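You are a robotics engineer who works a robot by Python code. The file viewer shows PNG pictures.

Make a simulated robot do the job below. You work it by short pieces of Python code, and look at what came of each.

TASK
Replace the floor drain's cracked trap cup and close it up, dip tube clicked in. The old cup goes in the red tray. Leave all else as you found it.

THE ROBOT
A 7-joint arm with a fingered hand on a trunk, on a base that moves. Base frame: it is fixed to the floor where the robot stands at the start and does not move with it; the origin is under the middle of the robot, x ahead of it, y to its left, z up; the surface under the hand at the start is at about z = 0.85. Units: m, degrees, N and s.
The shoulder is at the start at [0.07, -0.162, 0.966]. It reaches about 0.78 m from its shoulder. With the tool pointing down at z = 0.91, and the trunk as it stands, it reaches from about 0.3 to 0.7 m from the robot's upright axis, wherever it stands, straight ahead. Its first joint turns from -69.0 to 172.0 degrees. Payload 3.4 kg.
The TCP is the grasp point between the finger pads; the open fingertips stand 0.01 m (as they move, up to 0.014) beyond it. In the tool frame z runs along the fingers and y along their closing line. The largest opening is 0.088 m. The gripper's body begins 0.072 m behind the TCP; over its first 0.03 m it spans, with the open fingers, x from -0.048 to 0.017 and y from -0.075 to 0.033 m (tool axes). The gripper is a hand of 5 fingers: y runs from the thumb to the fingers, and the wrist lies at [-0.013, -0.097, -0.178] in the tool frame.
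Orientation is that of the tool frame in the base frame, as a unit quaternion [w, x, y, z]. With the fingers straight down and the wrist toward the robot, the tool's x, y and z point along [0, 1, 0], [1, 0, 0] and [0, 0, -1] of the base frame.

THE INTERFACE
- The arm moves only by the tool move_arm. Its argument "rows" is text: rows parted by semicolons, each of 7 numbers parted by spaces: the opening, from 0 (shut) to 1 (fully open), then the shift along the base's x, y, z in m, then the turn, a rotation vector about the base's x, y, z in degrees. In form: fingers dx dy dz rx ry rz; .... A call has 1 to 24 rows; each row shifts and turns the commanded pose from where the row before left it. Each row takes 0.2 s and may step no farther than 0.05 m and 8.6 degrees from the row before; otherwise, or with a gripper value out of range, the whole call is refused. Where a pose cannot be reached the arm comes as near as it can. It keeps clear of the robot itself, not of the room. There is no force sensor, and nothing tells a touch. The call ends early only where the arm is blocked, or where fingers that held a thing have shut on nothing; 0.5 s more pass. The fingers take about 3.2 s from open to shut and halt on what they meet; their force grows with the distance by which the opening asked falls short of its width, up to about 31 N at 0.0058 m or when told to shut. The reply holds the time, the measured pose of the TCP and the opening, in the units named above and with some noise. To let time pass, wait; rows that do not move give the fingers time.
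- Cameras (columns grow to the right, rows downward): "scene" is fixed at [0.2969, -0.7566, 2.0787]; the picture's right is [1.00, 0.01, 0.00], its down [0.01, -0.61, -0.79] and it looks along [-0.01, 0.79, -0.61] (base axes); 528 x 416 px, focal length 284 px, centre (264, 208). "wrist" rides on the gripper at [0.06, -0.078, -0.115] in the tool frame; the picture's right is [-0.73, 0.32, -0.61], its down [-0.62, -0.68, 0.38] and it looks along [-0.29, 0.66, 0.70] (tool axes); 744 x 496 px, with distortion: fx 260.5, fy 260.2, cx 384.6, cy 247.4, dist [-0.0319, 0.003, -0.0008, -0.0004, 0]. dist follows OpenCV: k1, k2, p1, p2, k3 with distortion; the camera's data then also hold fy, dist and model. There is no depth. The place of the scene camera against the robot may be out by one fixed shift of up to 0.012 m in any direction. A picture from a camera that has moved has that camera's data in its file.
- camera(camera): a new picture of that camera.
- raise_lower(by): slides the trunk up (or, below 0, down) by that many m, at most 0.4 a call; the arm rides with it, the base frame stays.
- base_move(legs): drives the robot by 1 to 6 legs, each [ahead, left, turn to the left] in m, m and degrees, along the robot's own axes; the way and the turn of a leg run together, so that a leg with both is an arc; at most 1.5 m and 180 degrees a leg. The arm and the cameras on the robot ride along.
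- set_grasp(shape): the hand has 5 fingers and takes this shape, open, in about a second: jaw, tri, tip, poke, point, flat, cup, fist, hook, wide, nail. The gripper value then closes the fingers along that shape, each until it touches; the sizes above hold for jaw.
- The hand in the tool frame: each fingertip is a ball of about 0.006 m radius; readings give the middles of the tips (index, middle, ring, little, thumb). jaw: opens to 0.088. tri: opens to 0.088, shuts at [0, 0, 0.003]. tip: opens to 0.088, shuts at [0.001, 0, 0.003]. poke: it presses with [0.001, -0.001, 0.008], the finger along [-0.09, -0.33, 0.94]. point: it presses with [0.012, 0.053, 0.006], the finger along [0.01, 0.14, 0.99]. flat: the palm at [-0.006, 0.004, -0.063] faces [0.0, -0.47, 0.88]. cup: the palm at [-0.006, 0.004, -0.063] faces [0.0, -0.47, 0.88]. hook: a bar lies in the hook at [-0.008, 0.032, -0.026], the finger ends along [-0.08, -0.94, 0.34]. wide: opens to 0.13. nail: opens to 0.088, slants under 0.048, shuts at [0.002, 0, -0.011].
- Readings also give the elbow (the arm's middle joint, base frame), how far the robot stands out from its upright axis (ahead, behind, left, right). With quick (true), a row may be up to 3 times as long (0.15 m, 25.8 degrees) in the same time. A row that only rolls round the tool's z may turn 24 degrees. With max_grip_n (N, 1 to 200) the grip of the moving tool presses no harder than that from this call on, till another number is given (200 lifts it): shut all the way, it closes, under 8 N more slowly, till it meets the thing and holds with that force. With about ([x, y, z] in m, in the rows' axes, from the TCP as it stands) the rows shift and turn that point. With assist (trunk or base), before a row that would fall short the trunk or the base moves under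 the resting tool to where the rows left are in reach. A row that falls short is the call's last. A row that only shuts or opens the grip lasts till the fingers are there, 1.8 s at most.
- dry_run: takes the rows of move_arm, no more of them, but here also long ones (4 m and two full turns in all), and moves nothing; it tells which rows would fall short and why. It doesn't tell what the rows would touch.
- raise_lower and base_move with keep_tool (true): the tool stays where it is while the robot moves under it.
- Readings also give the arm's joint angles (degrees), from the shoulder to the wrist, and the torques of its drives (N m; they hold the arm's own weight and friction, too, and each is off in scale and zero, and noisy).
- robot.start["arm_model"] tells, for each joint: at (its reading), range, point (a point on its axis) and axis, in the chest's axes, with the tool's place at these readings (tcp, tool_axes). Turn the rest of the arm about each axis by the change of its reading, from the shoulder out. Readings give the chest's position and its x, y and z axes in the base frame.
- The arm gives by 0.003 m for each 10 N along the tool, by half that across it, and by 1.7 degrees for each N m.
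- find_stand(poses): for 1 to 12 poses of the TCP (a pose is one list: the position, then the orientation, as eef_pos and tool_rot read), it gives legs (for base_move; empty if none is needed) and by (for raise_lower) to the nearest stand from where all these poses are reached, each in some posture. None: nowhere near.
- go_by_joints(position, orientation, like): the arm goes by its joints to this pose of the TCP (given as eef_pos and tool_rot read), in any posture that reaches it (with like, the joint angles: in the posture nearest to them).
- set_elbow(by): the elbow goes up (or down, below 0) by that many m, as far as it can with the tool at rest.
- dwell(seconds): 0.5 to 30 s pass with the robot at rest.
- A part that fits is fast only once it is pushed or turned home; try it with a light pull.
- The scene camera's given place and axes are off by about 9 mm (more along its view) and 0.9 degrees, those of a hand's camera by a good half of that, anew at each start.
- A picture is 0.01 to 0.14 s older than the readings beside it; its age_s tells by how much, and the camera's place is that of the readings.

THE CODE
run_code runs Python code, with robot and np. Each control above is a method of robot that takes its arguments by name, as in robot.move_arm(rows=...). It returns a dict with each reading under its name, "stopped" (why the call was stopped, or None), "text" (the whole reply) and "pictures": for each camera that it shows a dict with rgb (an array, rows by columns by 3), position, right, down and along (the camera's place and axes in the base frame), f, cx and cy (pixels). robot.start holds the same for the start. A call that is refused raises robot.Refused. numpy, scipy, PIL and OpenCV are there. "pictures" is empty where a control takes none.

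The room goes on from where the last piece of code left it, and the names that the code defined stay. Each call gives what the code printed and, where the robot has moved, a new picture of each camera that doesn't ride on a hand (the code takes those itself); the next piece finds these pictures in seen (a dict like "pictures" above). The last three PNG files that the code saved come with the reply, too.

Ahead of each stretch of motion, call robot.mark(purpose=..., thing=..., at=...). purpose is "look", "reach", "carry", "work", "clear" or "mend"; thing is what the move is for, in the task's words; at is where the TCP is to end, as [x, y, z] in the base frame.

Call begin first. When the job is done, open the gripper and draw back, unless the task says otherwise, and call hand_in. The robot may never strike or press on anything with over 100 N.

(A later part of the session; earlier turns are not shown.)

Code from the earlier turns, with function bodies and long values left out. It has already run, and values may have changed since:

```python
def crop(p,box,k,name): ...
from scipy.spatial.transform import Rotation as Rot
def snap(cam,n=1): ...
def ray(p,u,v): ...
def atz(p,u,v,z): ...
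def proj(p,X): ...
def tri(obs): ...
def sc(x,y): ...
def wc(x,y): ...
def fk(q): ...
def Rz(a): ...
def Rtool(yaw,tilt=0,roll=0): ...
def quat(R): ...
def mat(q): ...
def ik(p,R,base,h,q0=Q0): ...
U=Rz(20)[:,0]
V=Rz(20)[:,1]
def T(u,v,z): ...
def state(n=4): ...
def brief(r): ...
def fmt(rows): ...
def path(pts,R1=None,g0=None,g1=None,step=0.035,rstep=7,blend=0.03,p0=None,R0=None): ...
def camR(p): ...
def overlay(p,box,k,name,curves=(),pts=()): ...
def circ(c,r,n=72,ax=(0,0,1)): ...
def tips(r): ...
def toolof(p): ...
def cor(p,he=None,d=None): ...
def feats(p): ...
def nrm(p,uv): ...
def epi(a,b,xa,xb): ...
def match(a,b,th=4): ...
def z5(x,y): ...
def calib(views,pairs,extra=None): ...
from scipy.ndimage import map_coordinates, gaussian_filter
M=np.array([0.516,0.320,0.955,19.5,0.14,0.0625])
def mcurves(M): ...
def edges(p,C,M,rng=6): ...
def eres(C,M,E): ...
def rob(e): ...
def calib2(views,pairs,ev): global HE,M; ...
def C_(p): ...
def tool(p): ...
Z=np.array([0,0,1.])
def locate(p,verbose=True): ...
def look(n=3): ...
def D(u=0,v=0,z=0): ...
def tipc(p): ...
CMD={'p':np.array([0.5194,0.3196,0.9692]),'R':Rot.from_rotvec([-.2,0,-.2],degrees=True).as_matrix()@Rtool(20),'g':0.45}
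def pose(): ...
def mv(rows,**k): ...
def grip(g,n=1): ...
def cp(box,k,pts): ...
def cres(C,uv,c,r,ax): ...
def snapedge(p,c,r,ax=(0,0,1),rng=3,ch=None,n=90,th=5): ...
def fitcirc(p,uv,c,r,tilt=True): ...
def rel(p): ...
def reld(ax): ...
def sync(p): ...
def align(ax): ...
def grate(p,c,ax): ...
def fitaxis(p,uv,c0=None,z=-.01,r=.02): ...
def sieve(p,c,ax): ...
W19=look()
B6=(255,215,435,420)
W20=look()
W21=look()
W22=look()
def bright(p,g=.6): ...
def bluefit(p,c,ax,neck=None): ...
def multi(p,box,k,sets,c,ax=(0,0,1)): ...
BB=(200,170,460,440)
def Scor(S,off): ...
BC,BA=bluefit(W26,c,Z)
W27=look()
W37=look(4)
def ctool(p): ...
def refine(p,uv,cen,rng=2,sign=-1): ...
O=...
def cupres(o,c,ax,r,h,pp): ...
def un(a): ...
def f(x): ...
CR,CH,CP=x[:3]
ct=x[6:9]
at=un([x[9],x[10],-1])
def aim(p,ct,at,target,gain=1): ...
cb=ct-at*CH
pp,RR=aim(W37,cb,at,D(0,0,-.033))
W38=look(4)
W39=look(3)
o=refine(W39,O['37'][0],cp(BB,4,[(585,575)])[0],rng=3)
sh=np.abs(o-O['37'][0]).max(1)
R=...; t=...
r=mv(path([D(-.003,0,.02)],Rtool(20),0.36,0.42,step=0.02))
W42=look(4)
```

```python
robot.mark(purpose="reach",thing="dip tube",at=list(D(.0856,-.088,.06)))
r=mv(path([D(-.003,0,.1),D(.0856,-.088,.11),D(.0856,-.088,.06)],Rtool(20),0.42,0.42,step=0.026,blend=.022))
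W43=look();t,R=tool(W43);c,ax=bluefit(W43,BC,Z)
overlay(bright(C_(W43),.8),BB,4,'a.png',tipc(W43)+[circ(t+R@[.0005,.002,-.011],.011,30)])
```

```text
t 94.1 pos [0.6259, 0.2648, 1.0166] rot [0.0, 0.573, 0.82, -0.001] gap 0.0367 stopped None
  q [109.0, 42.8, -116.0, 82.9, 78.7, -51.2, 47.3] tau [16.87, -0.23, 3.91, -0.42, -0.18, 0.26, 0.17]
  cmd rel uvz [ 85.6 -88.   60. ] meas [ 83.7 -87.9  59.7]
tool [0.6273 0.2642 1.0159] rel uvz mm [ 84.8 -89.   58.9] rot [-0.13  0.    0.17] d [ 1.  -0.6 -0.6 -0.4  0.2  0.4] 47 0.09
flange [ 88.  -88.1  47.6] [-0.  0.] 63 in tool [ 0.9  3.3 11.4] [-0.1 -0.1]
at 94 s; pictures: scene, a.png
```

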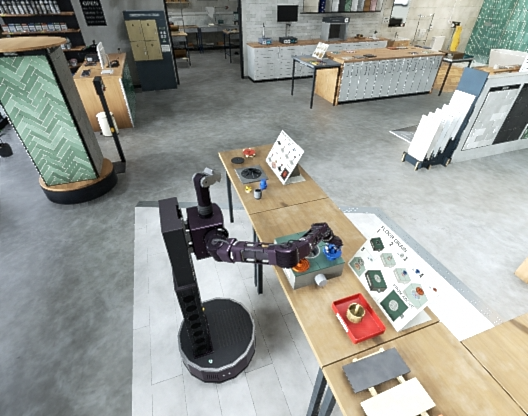

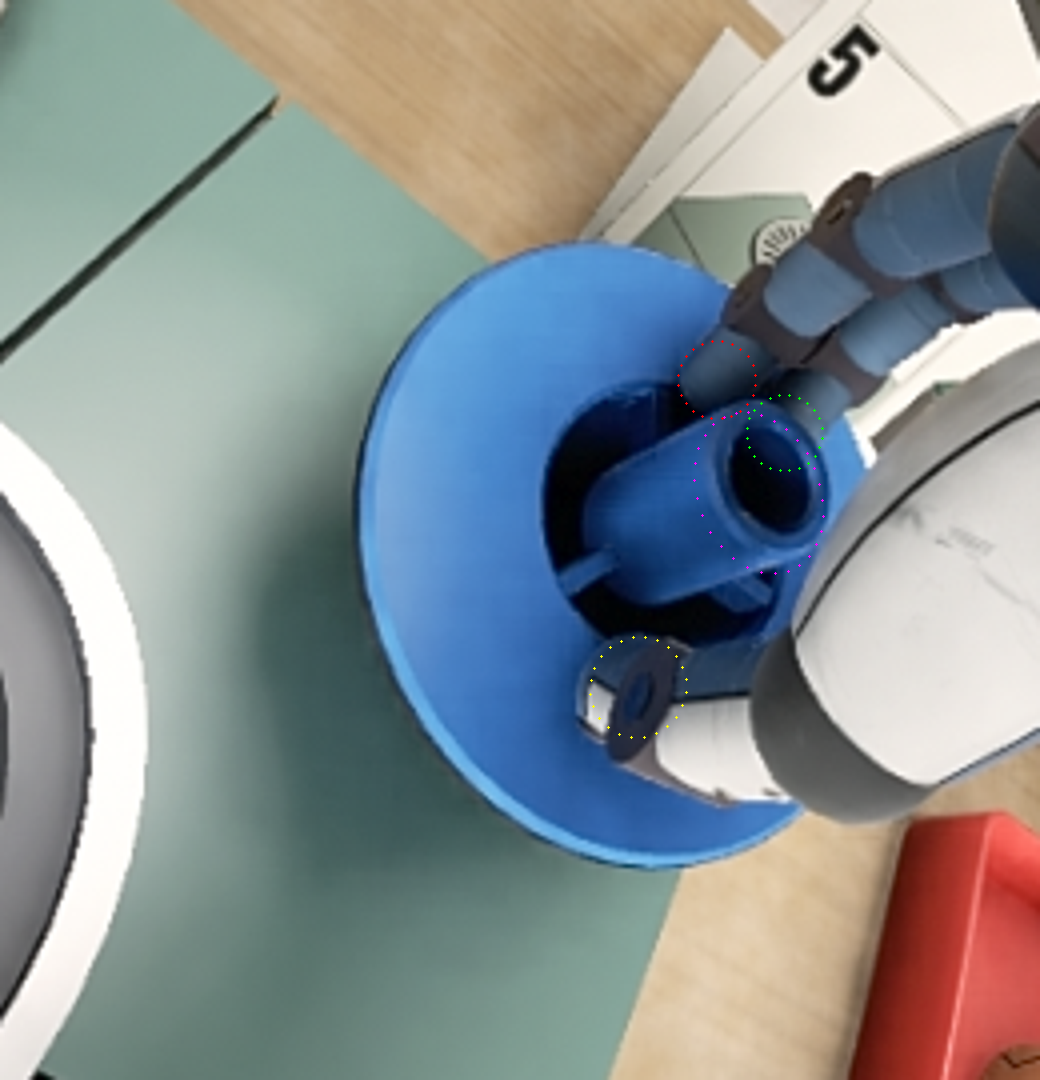

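```python
r=mv(path([CMD['p']+U*.002-V*.0004+Z*.0007],None,0.4,0.3)+grip(0,2),max_grip_n=8); print(r['fingertips'])
W44=look();t,R=tool(W44);c,ax=bluefit(W44,c,Z);cin=R.T@(c-t)
robot.mark(purpose="carry",thing="dip tube",at=list(D(-.002,0,-.022)))
p=CMD['p'].copy();p[2]=M[2]+.085
r=mv(path([p,D(-.002,0,.085),D(-.002,0,.02)],Rtool(20),0,0,step=0.018,blend=.014)); print(r['fingertips'])
W45=look(4);t,R=tool(W45);c,ax=bluefit(W45,t+R@cin,Z)
crop(bright(W45,.8),BB,4,'a.png')
```

```text
t 95.5 pos [0.6293, 0.2648, 1.0188] rot [0.0, 0.573, 0.82, -0.001] gap 0.0217 stopped None
  q [108.8, 42.5, -115.7, 81.8, 79.3, -51.2, 46.3] tau [18.93, -0.61, 4.32, -0.71, -0.24, 0.34, 0.17]
  cmd rel uvz [ 87.6 -88.4  60.7] meas [ 86.9 -89.1  61.9]
[[0.0072, 0.0167, 0.0034], [-0.0069, 0.0151, 0.0024], [-0.0209, -0.0046, -0.0538], [-0.0314, -0.0054, -0.0585], [0.0018, -0.0124, 0.0008]]
tool [0.6302 0.2644 1.0175] rel uvz mm [ 87.6 -89.8  60.5] rot [-0.17 -0.    0.2 ] d [ 0.4 -0.4 -0.9 -0.4  0.2  0.3] 49 0.1
flange [ 90.2 -87.7  48.3] [1.4 0.1] 65 in tool [ 2.1  2.7 12.3] [-0.1  1.4]
t 98.9 pos [0.5147, 0.317, 0.9755] rot [0.0, 0.573, 0.82, -0.001] gap 0.0216 stopped None
  q [108.9, 41.3, -118.6, 109.7, 59.6, -59.0, 80.6] tau [17.15, -0.54, 4.45, -0.14, -0.32, 0.12, 0.18]
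  cmd rel uvz [-2.  0. 20.] meas [-3.  -0.8 18.6]
[[0.0072, 0.0167, 0.0034], [-0.0077, 0.0145, 0.0026], [-0.0211, -0.0043, -0.0537], [-0.0311, -0.0053, -0.0585], [0.0012, -0.0129, 0.0015]]
tool [0.5161 0.3176 0.975 ] rel uvz mm [-1.5 -0.8 18.1] rot [-0.13  0.05  0.17] d [ 0.2 -0.3 -1.1 -0.7 -0.3 -0.6] 70 0.1
flange [1.1 1.3 5.8] [0.1 0.6] 64 in tool [ 2.1  2.7 12.3] [ 0.5 -0. ]
at 99 s; pictures: scene, a.png
```

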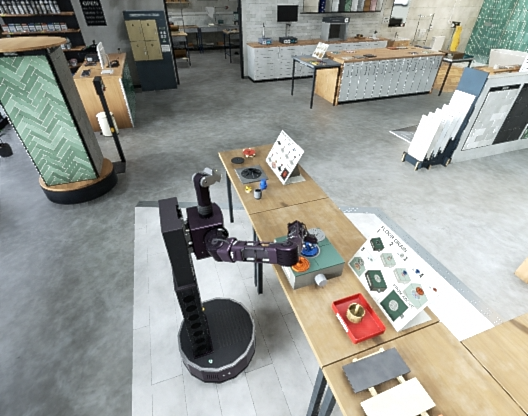

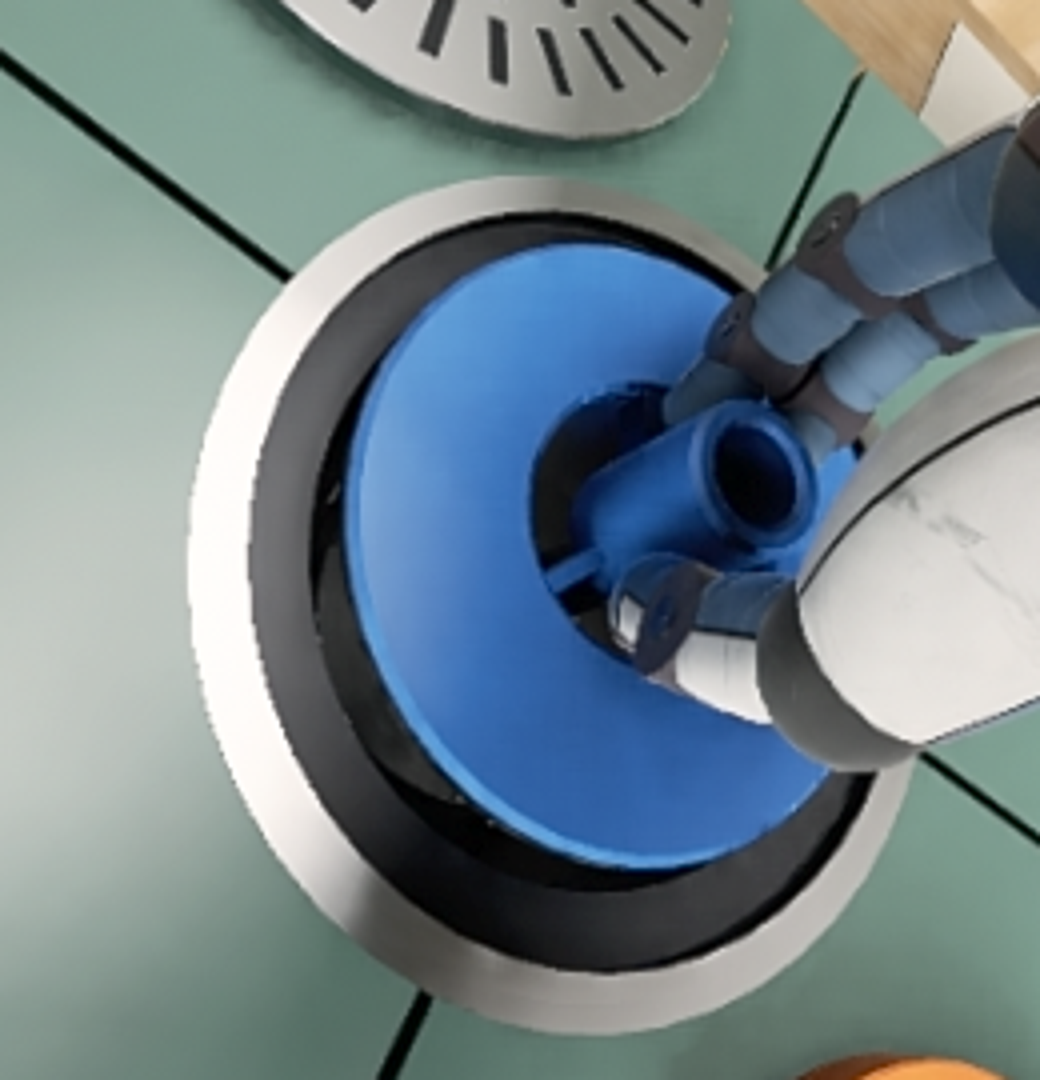

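```python
r=mv([np.r_[0,-U*.0012-V*.0007-Z*.002,0,0,0]]+[np.r_[0,0,0,-.0025,0,0,0]]*6)
W46=look(3);t,R=tool(W46);print('expected flange',rel(t+R@cin))
overlay(bright(C_(W46),.7),BB,4,'a.png',[circ(t+R@cin,.046)])
```

```text
t 100.8 pos [0.5125, 0.3157, 0.9592] rot [0.0, 0.573, 0.82, -0.001] gap 0.0213 stopped None
  q [106.7, 41.4, -118.9, 110.2, 56.6, -58.7, 82.6] tau [16.53, -0.37, 4.44, 0.07, -0.33, 0.04, 0.24]
  cmd rel uvz [-3.2 -0.7  3. ] meas [-5.5 -1.3  2.3]
tool [0.5132 0.3168 0.959 ] rel uvz mm [-4.5 -0.6  2. ] rot [-0.17 -0.01  0.13] d [-0.7  0.2 -2.  -0.2  0.5 -1.2] 68 0.19
expected flange [ -1.8   1.5 -10.2]
at 101 s; pictures: scene, a.png
```

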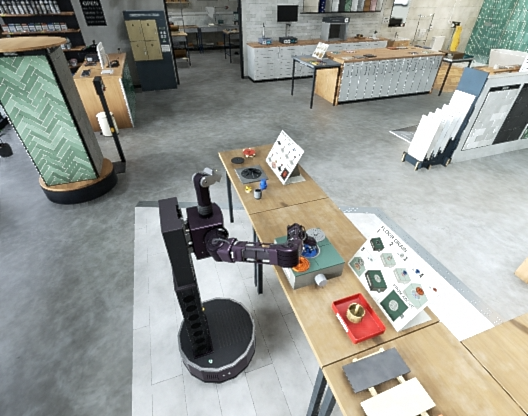

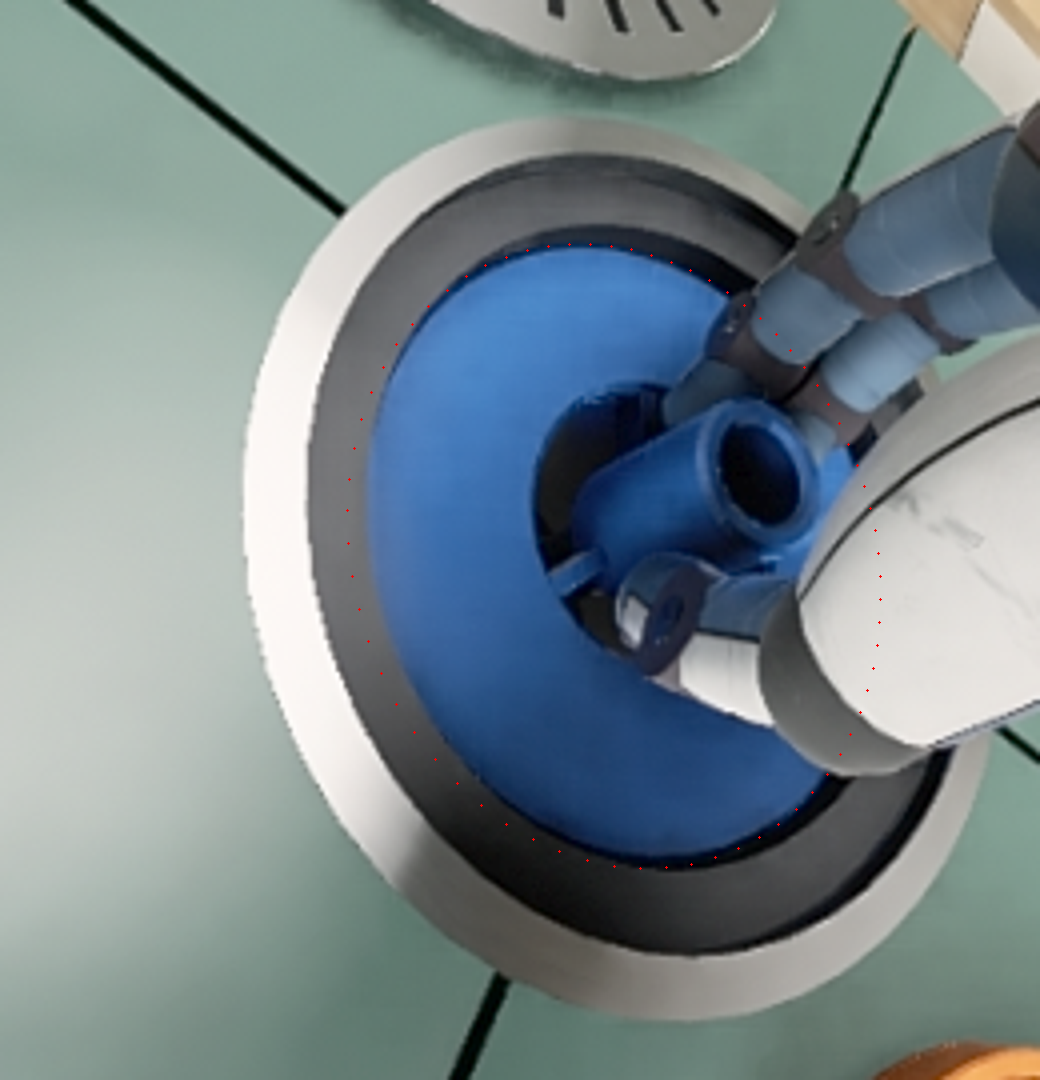

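```python
r=mv([np.r_[0,U*.0005-V*.0003-Z*.002,0,0,0]]+[np.r_[0,0,0,-.003,0,0,0]]*5)
W47=look(3);t,R=tool(W47);print('expected flange',rel(t+R@cin))
overlay(bright(C_(W47),.6),(290,200,440,380),6,'a.png',[circ(D(z=-.0103),0.011),circ(D(z=-.034),0.022),circ(D(z=-.034),0.046),circ(t+R@cin,.046)])
```

```text
t 102.3 pos [0.5149, 0.3152, 0.9436] rot [0.0, 0.573, 0.82, -0.001] gap 0.0207 stopped None
  q [104.3, 41.1, -119.1, 109.3, 54.0, -57.8, 83.6] tau [16.8, 0.75, 4.86, -0.15, -0.32, 0.11, 0.16]
  cmd rel uvz [ -2.7  -1.  -14. ] meas [ -3.4  -2.6 -13.3]
tool [0.515  0.3164 0.9422] rel uvz mm [ -2.9  -1.5 -14.7] rot [-0.19 -0.02  0.14] d [-0.4  0.6 -0.8 -0.1 -0.3 -0.9] 67 0.12
expected flange [ -0.2   0.6 -27. ]
at 102 s; pictures: scene, a.png
```

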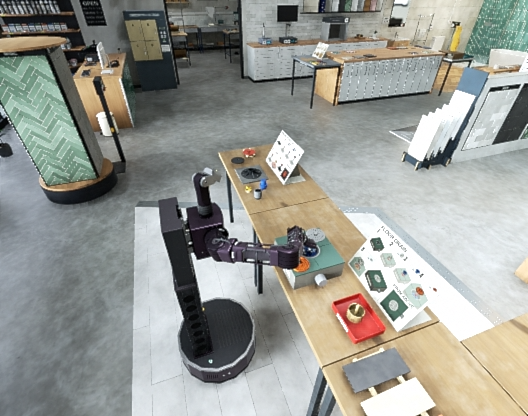

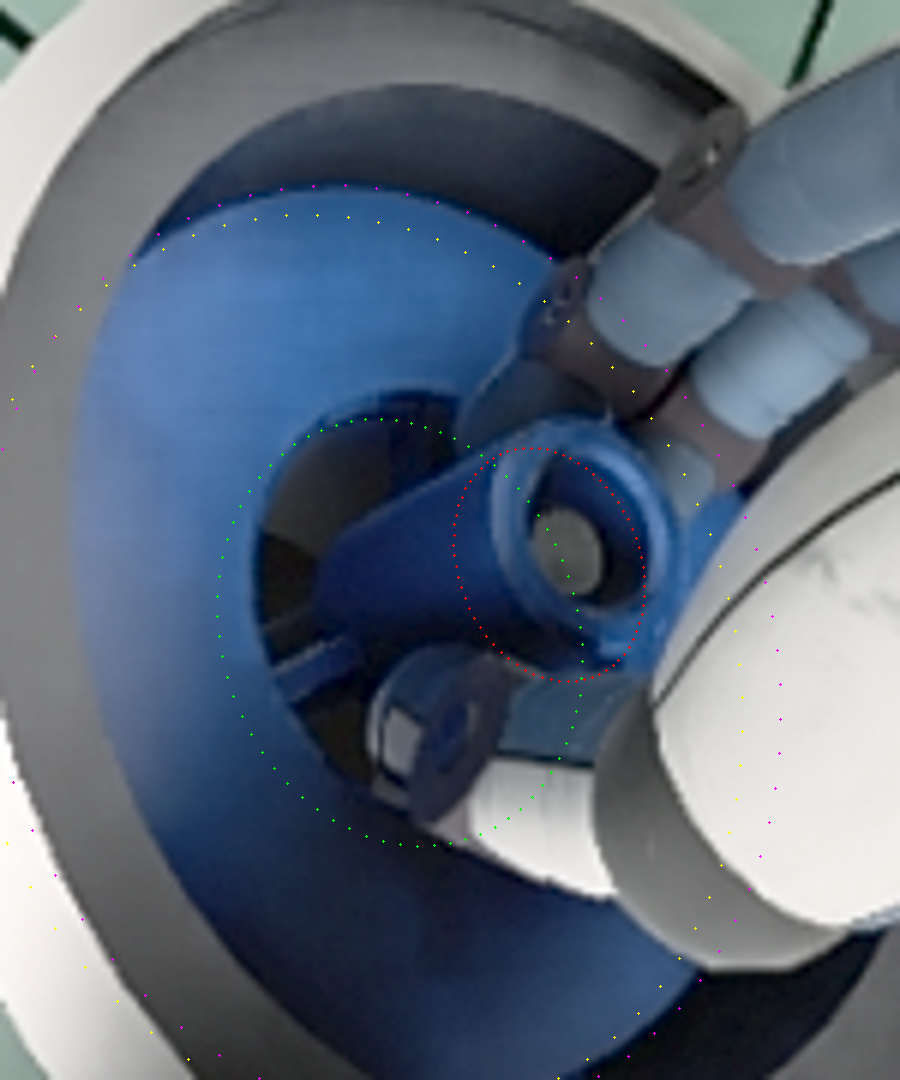

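```python
robot.mark(purpose="work",thing="dip tube",at=list(D(-.0027,-.001,-.025)))
PS=[]
for i,dz in enumerate([.004,.002,.002,.002,.002]):
    n=2 if i==0 else 1
    r=mv([np.r_[0,0,0,-dz/n,0,0,0]]*n,max_grip_n=12)
    PS.append(look(2))
    if r['joint torques'][0]<7: break
def seat(p,n): overlay(bright(C_(p),.6),(290,200,440,380),6,n,[circ(D(z=-.0103),0.011),circ(D(z=-.034),0.022),circ(D(z=-.034),0.046)])
seat(PS[1],'a.png');seat(PS[-2],'b.png');seat(PS[-1],'c.png')
```

```text
t 103.1 pos [0.5151, 0.3147, 0.9411] rot [0.0, 0.573, 0.82, -0.001] gap 0.0166 stopped None
  q [103.8, 41.3, -119.2, 109.1, 53.6, -57.5, 83.6] tau [17.08, 1.42, 4.31, -0.77, -0.42, -0.06, 0.08]
  cmd rel uvz [ -2.7  -1.  -18. ] meas [ -3.4  -3.1 -15.8]
tool [0.5153 0.3154 0.9393] rel uvz mm [ -2.9  -2.6 -17.6] rot [-0.17  0.03  0.14] d [ 0.1  0.1 -1.6 -0.3 -0.6 -1.3] 65 0.17
t 103.6 pos [0.5151, 0.3149, 0.9401] rot [0.001, 0.573, 0.82, -0.001] gap 0.0165 stopped None
  q [103.6, 41.2, -119.1, 109.2, 53.2, -57.5, 83.9] tau [15.78, -0.35, 3.97, -0.19, -0.41, -0.05, 0.14]
  cmd rel uvz [ -2.7  -1.  -20. ] meas [ -3.3  -3.  -16.8]
tool [0.5149 0.3156 0.9383] rel uvz mm [ -3.3  -2.3 -18.6] rot [-0.14 -0.05  0.07] d [ 1.2 -0.6 -0.5 -1.1 -0.4 -0.3] 63 0.1
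t 104.3 pos [0.5137, 0.3154, 0.9378] rot [0.001, 0.572, 0.82, 0.0] gap 0.0165 stopped None
  q [103.3, 41.2, -119.1, 109.2, 52.8, -57.5, 84.2] tau [14.71, -0.05, 3.84, -0.12, -0.28, 0.0, 0.2]
  cmd rel uvz [ -2.7  -1.  -22. ] meas [ -4.5  -2.  -19.1]
tool [0.5144 0.3157 0.9365] rel uvz mm [ -3.7  -1.9 -20.4] rot [-0.12 -0.16  0.08] d [-1.2  0.5 -2.1 -0.3 -0.1 -1.4] 63 0.11
t 104.8 pos [0.5134, 0.3145, 0.9379] rot [0.001, 0.572, 0.82, 0.0] gap 0.0173 stopped None
  q [103.7, 40.8, -120.1, 109.2, 52.4, -57.0, 85.0] tau [13.23, -0.89, 2.02, 0.27, -0.02, 0.25, 0.23]
  cmd rel uvz [ -2.7  -1.  -24. ] meas [ -5.1  -2.8 -19. ]
tool [0.514  0.3161 0.9358] rel uvz mm [ -4.   -1.4 -21.2] rot [-0.05 -0.25  0.09] d [-0.9  1.6 -1.7 -0.5  0.5 -1.3] 63 0.11
t 105.2 pos [0.513, 0.3165, 0.9367] rot [0.002, 0.572, 0.82, 0.002] gap 0.0173 stopped None
  q [103.5, 40.8, -120.1, 109.1, 52.2, -56.9, 85.1] tau [10.85, -1.09, 1.87, 0.08, 0.01, 0.14, 0.11]
  cmd rel uvz [ -2.7  -1.  -26. ] meas [ -4.8  -0.7 -20.2]
tool [0.514  0.3162 0.9352] rel uvz mm [ -3.9  -1.4 -21.7] rot [-0.01 -0.34  0.04] d [-1.1  0.  -1.7  0.2 -0.3 -0.6] 64 0.1
at 105 s; pictures: scene, a.png, b.png, c.png
```

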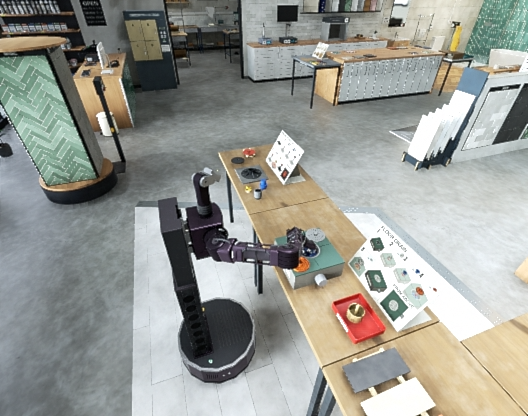

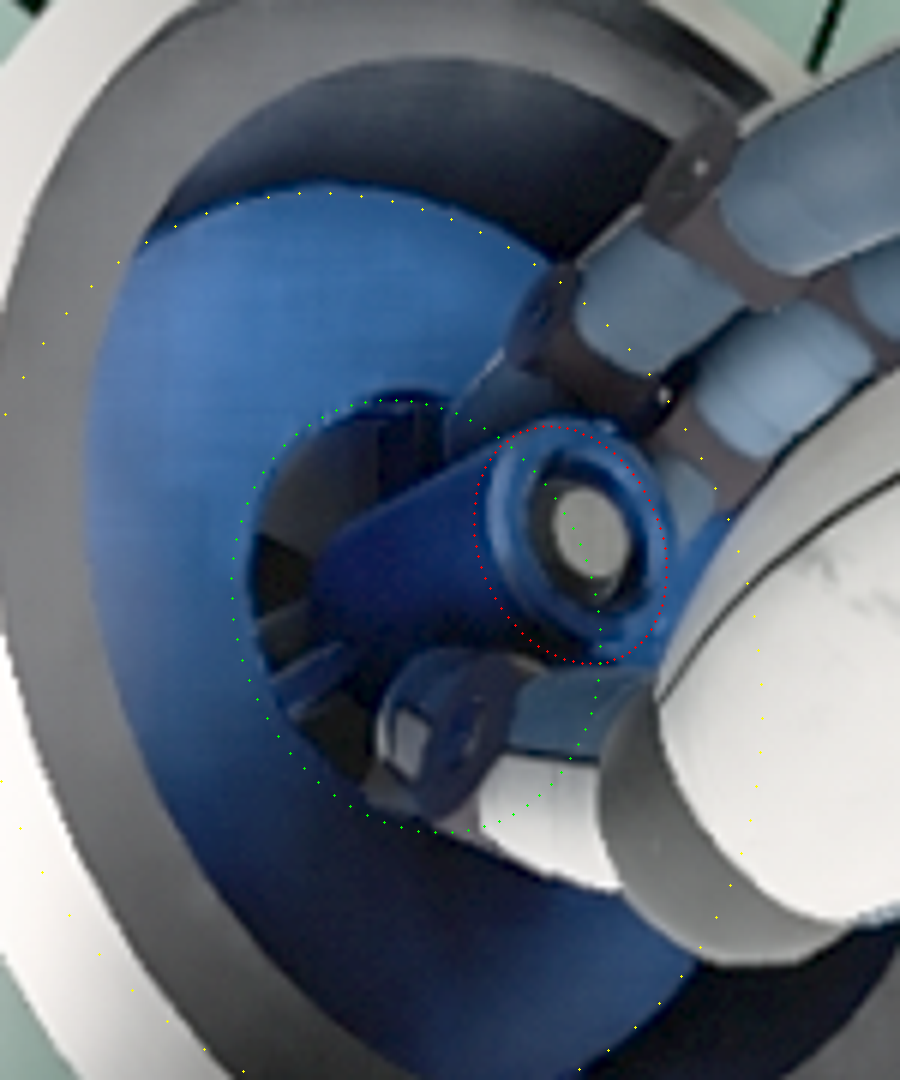

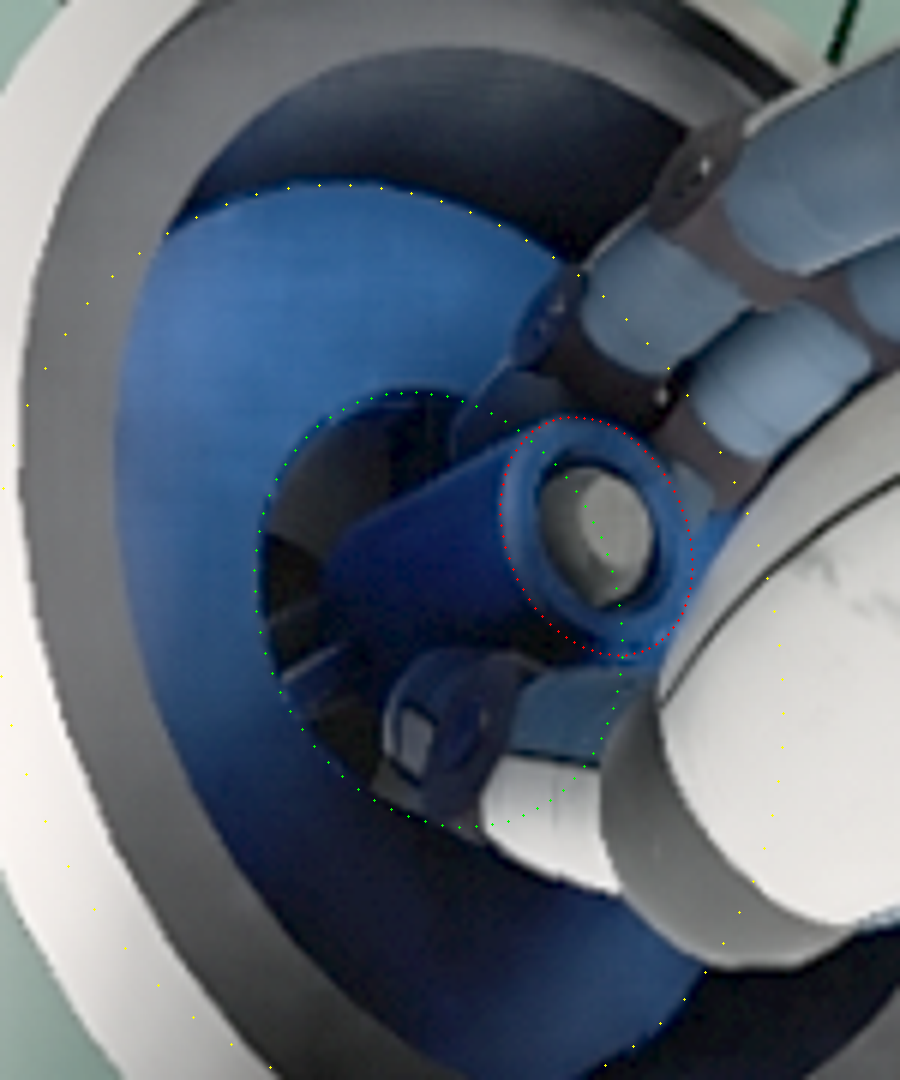

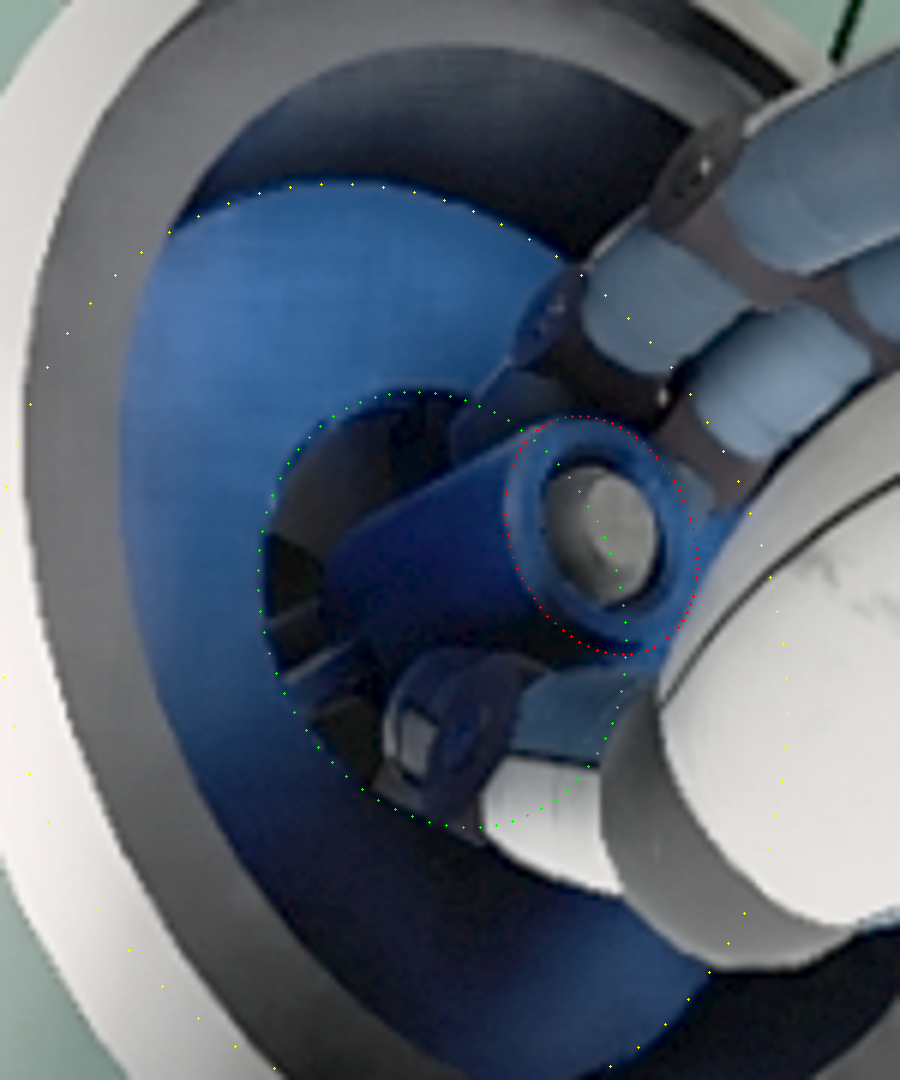

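```python
r=mv([np.r_[0,0,0,-.002,0,0,0]]);PA=look(3)
r=mv([np.r_[0,0,0,.0028,0,0,0]]*3);PB=look(3)
seat(PA,'a.png');seat(PB,'b.png')
```

```text
t 105.7 pos [0.5131, 0.3167, 0.9362] rot [0.002, 0.573, 0.819, 0.002] gap 0.0177 stopped None
  q [103.3, 40.6, -120.0, 108.8, 52.1, -56.9, 85.1] tau [9.31, -2.09, 1.84, 0.48, 0.11, 0.39, 0.32]
  cmd rel uvz [ -2.7  -1.  -28. ] meas [ -4.6  -0.6 -20.7]
tool [0.5142 0.3165 0.9346] rel uvz mm [ -3.6  -1.1 -22.4] rot [ 0.03 -0.42  0.03] d [-0.2  1.4 -0.9 -0.9  0.2 -1.2] 63 0.1
t 106.5 pos [0.5133, 0.3159, 0.9385] rot [0.0, 0.572, 0.82, -0.001] gap 0.0169 stopped None
  q [103.8, 40.9, -119.8, 109.1, 53.2, -57.3, 84.4] tau [18.13, 0.84, 4.91, -0.6, -0.55, 0.08, 0.16]
  cmd rel uvz [ -2.7  -1.  -19.6] meas [ -4.7  -1.4 -18.4]
tool [0.5141 0.3162 0.9369] rel uvz mm [ -3.8  -1.4 -20. ] rot [-0.2 -0.   0.1] d [ 0.1 -0.6 -1.6 -1.8  0.5 -1.6] 63 0.1
at 106 s; pictures: scene, a.png, b.png
```

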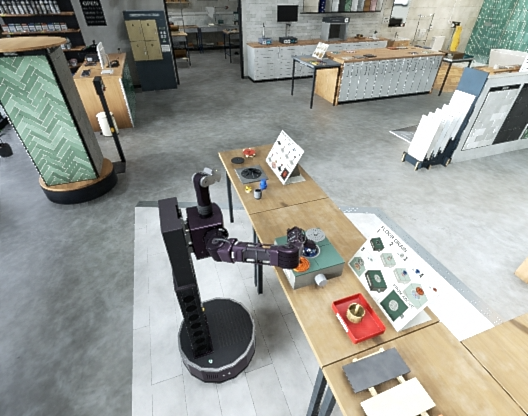

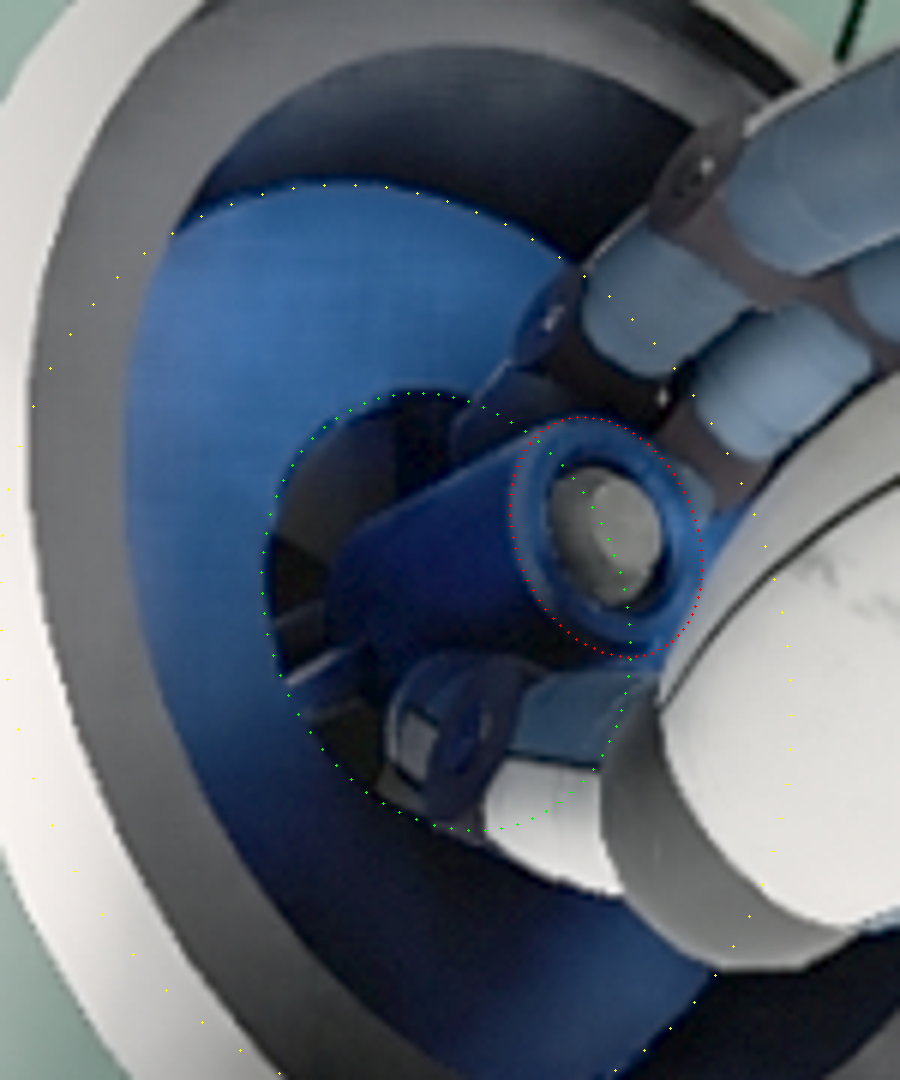

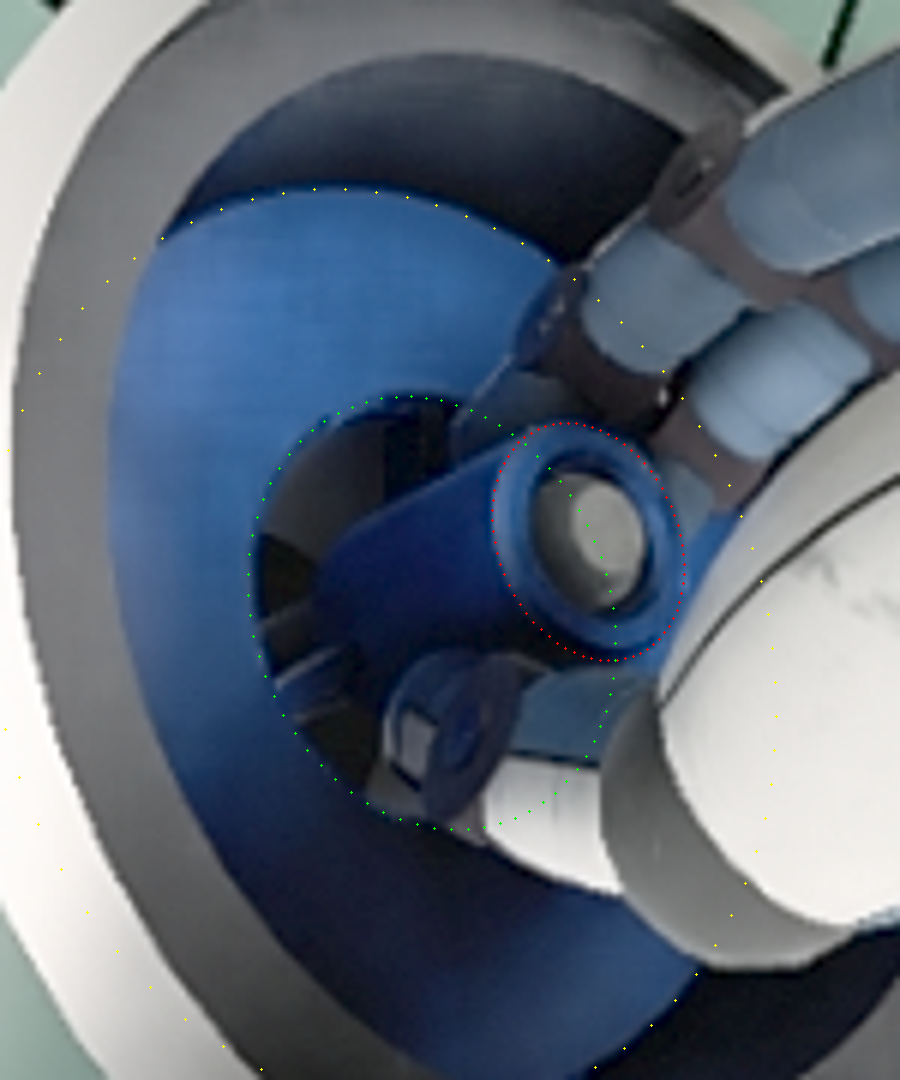

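```python
r=mv([np.r_[0,0,0,.0013,0,0,0]]);PC=look(4)
seat(PC,'b.png')
def flangez(p):
    # apparent height of the tube's inner edge and outer edge, on the drain's axis
    out=[]
    C=C_(p);im=gaussian_filter(p['rgb'].astype(float)@[-1,0,1],.6)
    for rr,a0,a1,sg in ((.022,95,170,1),(.046,20,80,-1)):
        a=np.radians(np.linspace(a0,a1,30));zs=np.arange(-.041,-.022,.0001);sc_=[]
        for z in zs:
            v=[]
            for dr in (-.0005,.0005):
                uv=proj(C,D(z=z)+np.outer(np.cos(a),U)*(rr+dr)+np.outer(np.sin(a),V)*(rr+dr));v.append(map_coordinates(im,[uv[:,1],uv[:,0]],order=1))
            sc_.append(sg*np.mean(v[1]-v[0]))
        out.append(round(zs[np.argmax(sc_)]*1000,1))
    return out
for n,p in [('orig',W19),('orig',W20),('orig grip',W21),('pulled',W22),('7mm',W47)]+[('press',p) for p in PS]+[('PA',PA),('PB',PB),('PC',PC)]: print(n,flangez(p),p['r']['joint torques'][0])
```

```text
t 106.8 pos [0.5131, 0.3159, 0.9388] rot [0.001, 0.572, 0.82, -0.002] gap 0.017 stopped None
  q [103.9, 40.9, -119.7, 109.3, 53.2, -57.4, 84.4] tau [19.3, 0.43, 5.63, 0.15, -0.59, 0.17, 0.31]
  cmd rel uvz [ -2.7  -1.  -18.3] meas [ -4.9  -1.3 -18.1]
tool [0.5139 0.3161 0.9373] rel uvz mm [ -4.   -1.4 -19.6] rot [-0.22 -0.    0.1 ] d [ 0.1 -0.7 -1.6 -1.8  0.4 -1.5] 63 0.1
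orig [np.float64(-31.8), np.float64(-34.0)] 17.26
orig [np.float64(-33.0), np.float64(-33.9)] 16.64
orig grip [np.float64(-33.1), np.float64(-33.7)] 16.29
pulled [np.float64(-27.1), np.float64(-25.3)] 18.22
7mm [np.float64(-26.3), np.float64(-27.1)] 16.8
press [np.float64(-28.6), np.float64(-31.4)] 17.08
press [np.float64(-30.2), np.float64(-32.3)] 15.78
press [np.float64(-32.7), np.float64(-33.7)] 14.71
press [np.float64(-32.8), np.float64(-33.7)] 13.23
press [np.float64(-32.9), np.float64(-33.6)] 10.85
PA [np.float64(-33.1), np.float64(-33.8)] 9.31
PB [np.float64(-32.7), np.float64(-33.5)] 18.13
PC [np.float64(-32.7), np.float64(-33.6)] 19.3
at 107 s; pictures: scene, b.png
```

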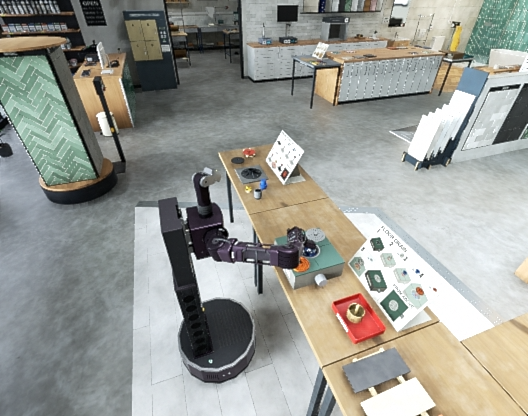

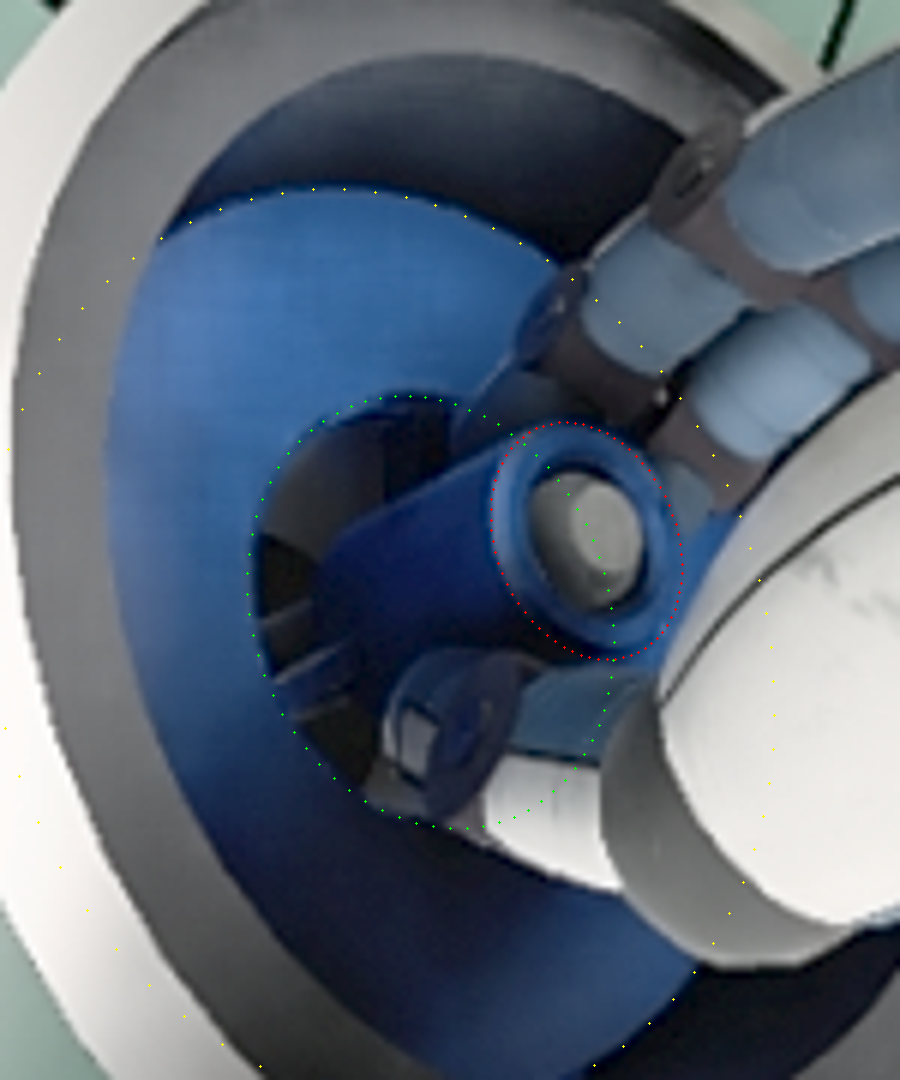

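```python
robot.mark(purpose="clear",thing="dip tube",at=list(D(-.003,0,.03)))
r=mv([np.r_[0,0,0,-.0027,0,0,0]]+grip(0.42))
W48=look(3);print(flangez(W48));seat(W48,'a.png')
robot.mark(purpose="reach",thing="floor drain's sieve",at=list(D(-.088,-.085,.016)))
r=mv(path([D(-.003,-.001,.058),D(-.088,-.085,.06),D(-.088,-.085,.016)],Rtool(20),0.42,0.52,step=0.026,blend=.02))
W49=look(3)
t,R=tool(W49)
overlay(C_(W49),(220,180,460,440),4,'b.png',[circ(t+R@[.0003,.0017,-.008],.015,40)])
```

```text
t 108.4 pos [0.5135, 0.317, 0.938] rot [0.001, 0.572, 0.82, -0.001] gap 0.0368 stopped None
  q [103.6, 40.9, -119.7, 109.2, 52.8, -57.3, 84.6] tau [16.51, 0.3, 4.08, 0.4, -0.25, 0.04, 0.22]
  cmd rel uvz [ -2.7  -1.  -21. ] meas [ -4.1  -0.4 -18.9]
tool [0.5141 0.3165 0.9359] rel uvz mm [ -3.7  -1.1 -21. ] rot [-0.14 -0.01  0.08] d [-1.5 -0.6 -1.5 -2.1 -1.2 -1.1] 64 0.11
[np.float64(-33.0), np.float64(-33.7)]
t 111.8 pos [0.4607, 0.2089, 0.9749] rot [0.001, 0.572, 0.82, -0.001] gap 0.0442 stopped None
  q [114.7, 64.8, -123.1, 130.4, 53.9, -62.2, 76.5] tau [11.28, -2.97, 4.18, 0.98, -0.31, 0.12, 0.25]
  cmd rel uvz [-88. -85.  16.] meas [-90.7 -84.   18. ]
tool [0.4629 0.2093 0.9727] rel uvz mm [-88.5 -84.3  15.8] rot [-0.19 -0.02  0.2 ] d [ 1.8  0.  -1.2 -1.1 -0.5  0.1] 93 0.21
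at 112 s; pictures: scene, a.png, b.png
```

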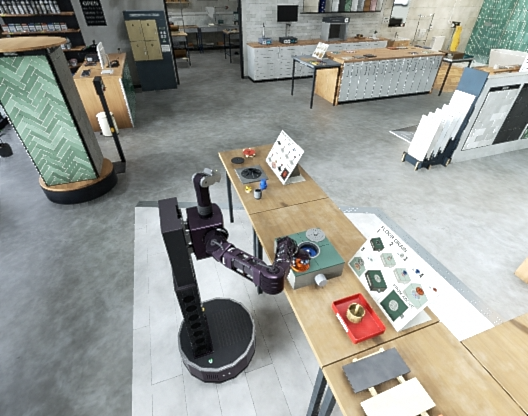

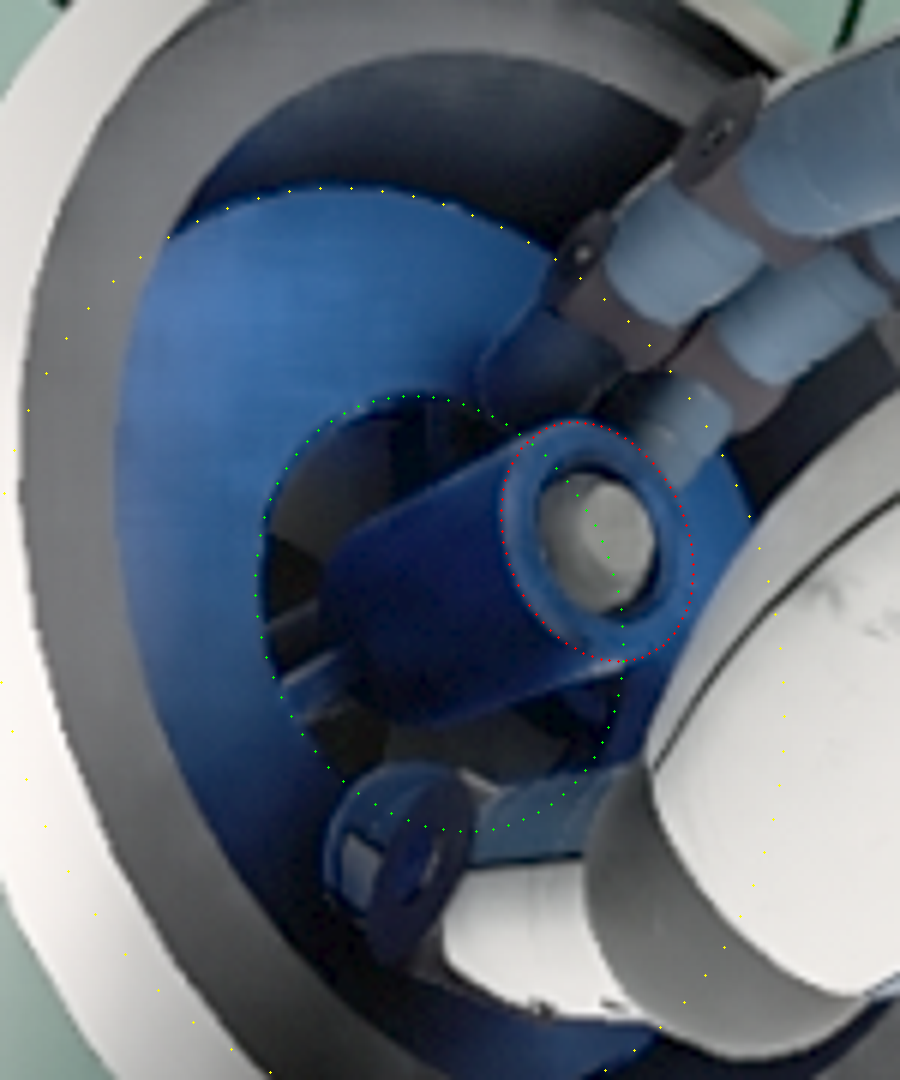

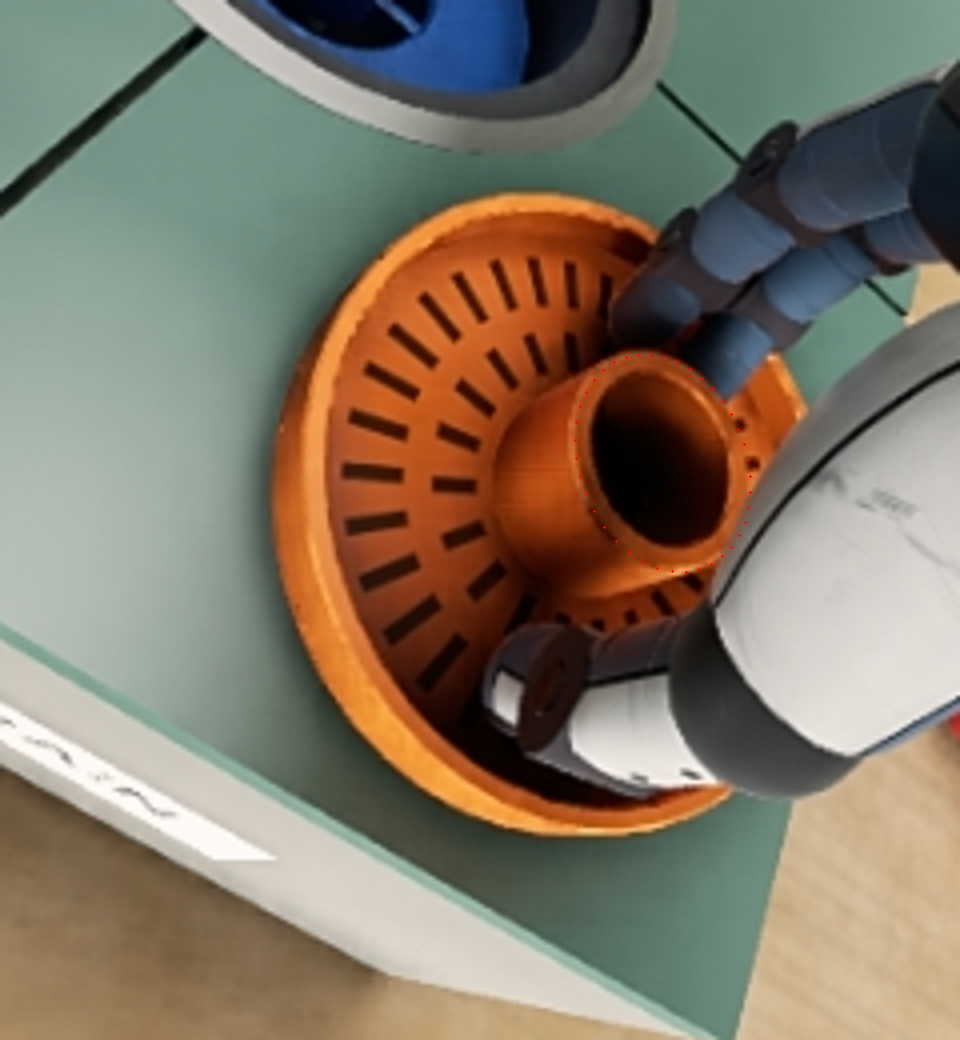

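```python
r=mv(path([CMD['p']+U*.0012-V*.0004-Z*.0003],None,0.47,0.42)+grip(0,2),max_grip_n=8); print(r['fingertips'])
W50=look(3)
robot.mark(purpose="carry",thing="floor drain's sieve",at=list(D(-.002,0,-.018)))
p=CMD['p'].copy();p[2]=M[2]+.04
r=mv(path([p,D(-.0015,0,.04),D(-.0015,0,.017)],Rtool(20),0,0,step=0.02,blend=.014)); print(r['fingertips'])
W51=look(4)
crop(W51,(220,180,460,440),4,'a.png')
```

```text
t 114.1 pos [0.4636, 0.2094, 0.9741] rot [0.001, 0.572, 0.82, -0.001] gap 0.0252 stopped None
  q [114.5, 64.8, -123.1, 129.8, 54.0, -61.8, 76.1] tau [11.22, -2.74, 4.27, 0.5, -0.27, 0.14, 0.16]
  cmd rel uvz [-86.8 -85.4  15.7] meas [-87.8 -84.5  17.2]
[[0.0068, 0.0174, 0.0032], [-0.0074, 0.0161, 0.0032], [-0.0206, -0.0061, -0.0511], [-0.0299, -0.0064, -0.0566], [0.0001, -0.0205, 0.0022]]
tool [0.4653 0.2087 0.972 ] rel uvz mm [-86.4 -85.7  15. ] rot [-0.17 -0.02  0.2 ] d [-0.1  0.9 -1.  -0.7 -0.7 -0.2] 93 0.21
t 116.8 pos [0.5149, 0.3183, 0.975] rot [0.001, 0.572, 0.82, -0.001] gap 0.0241 stopped None
  q [108.8, 41.2, -118.9, 109.9, 59.2, -58.9, 81.2] tau [16.93, 0.46, 4.37, 0.12, -0.27, 0.13, 0.25]
  cmd rel uvz [-1.5  0.  17. ] meas [-2.4  0.3 18.1]
[[0.0068, 0.0174, 0.0032], [-0.0074, 0.0161, 0.0032], [-0.0211, -0.0035, -0.0545], [-0.0307, -0.0046, -0.0588], [0.0001, -0.0205, 0.0022]]
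tool [0.5147 0.3179 0.9733] rel uvz mm [-2.7  0.  16.4] rot [-0.12 -0.04  0.12] d [ 0.1  0.2 -1.2 -0.9  0.8  0.5] 72 0.11
at 117 s; pictures: scene, a.png
```

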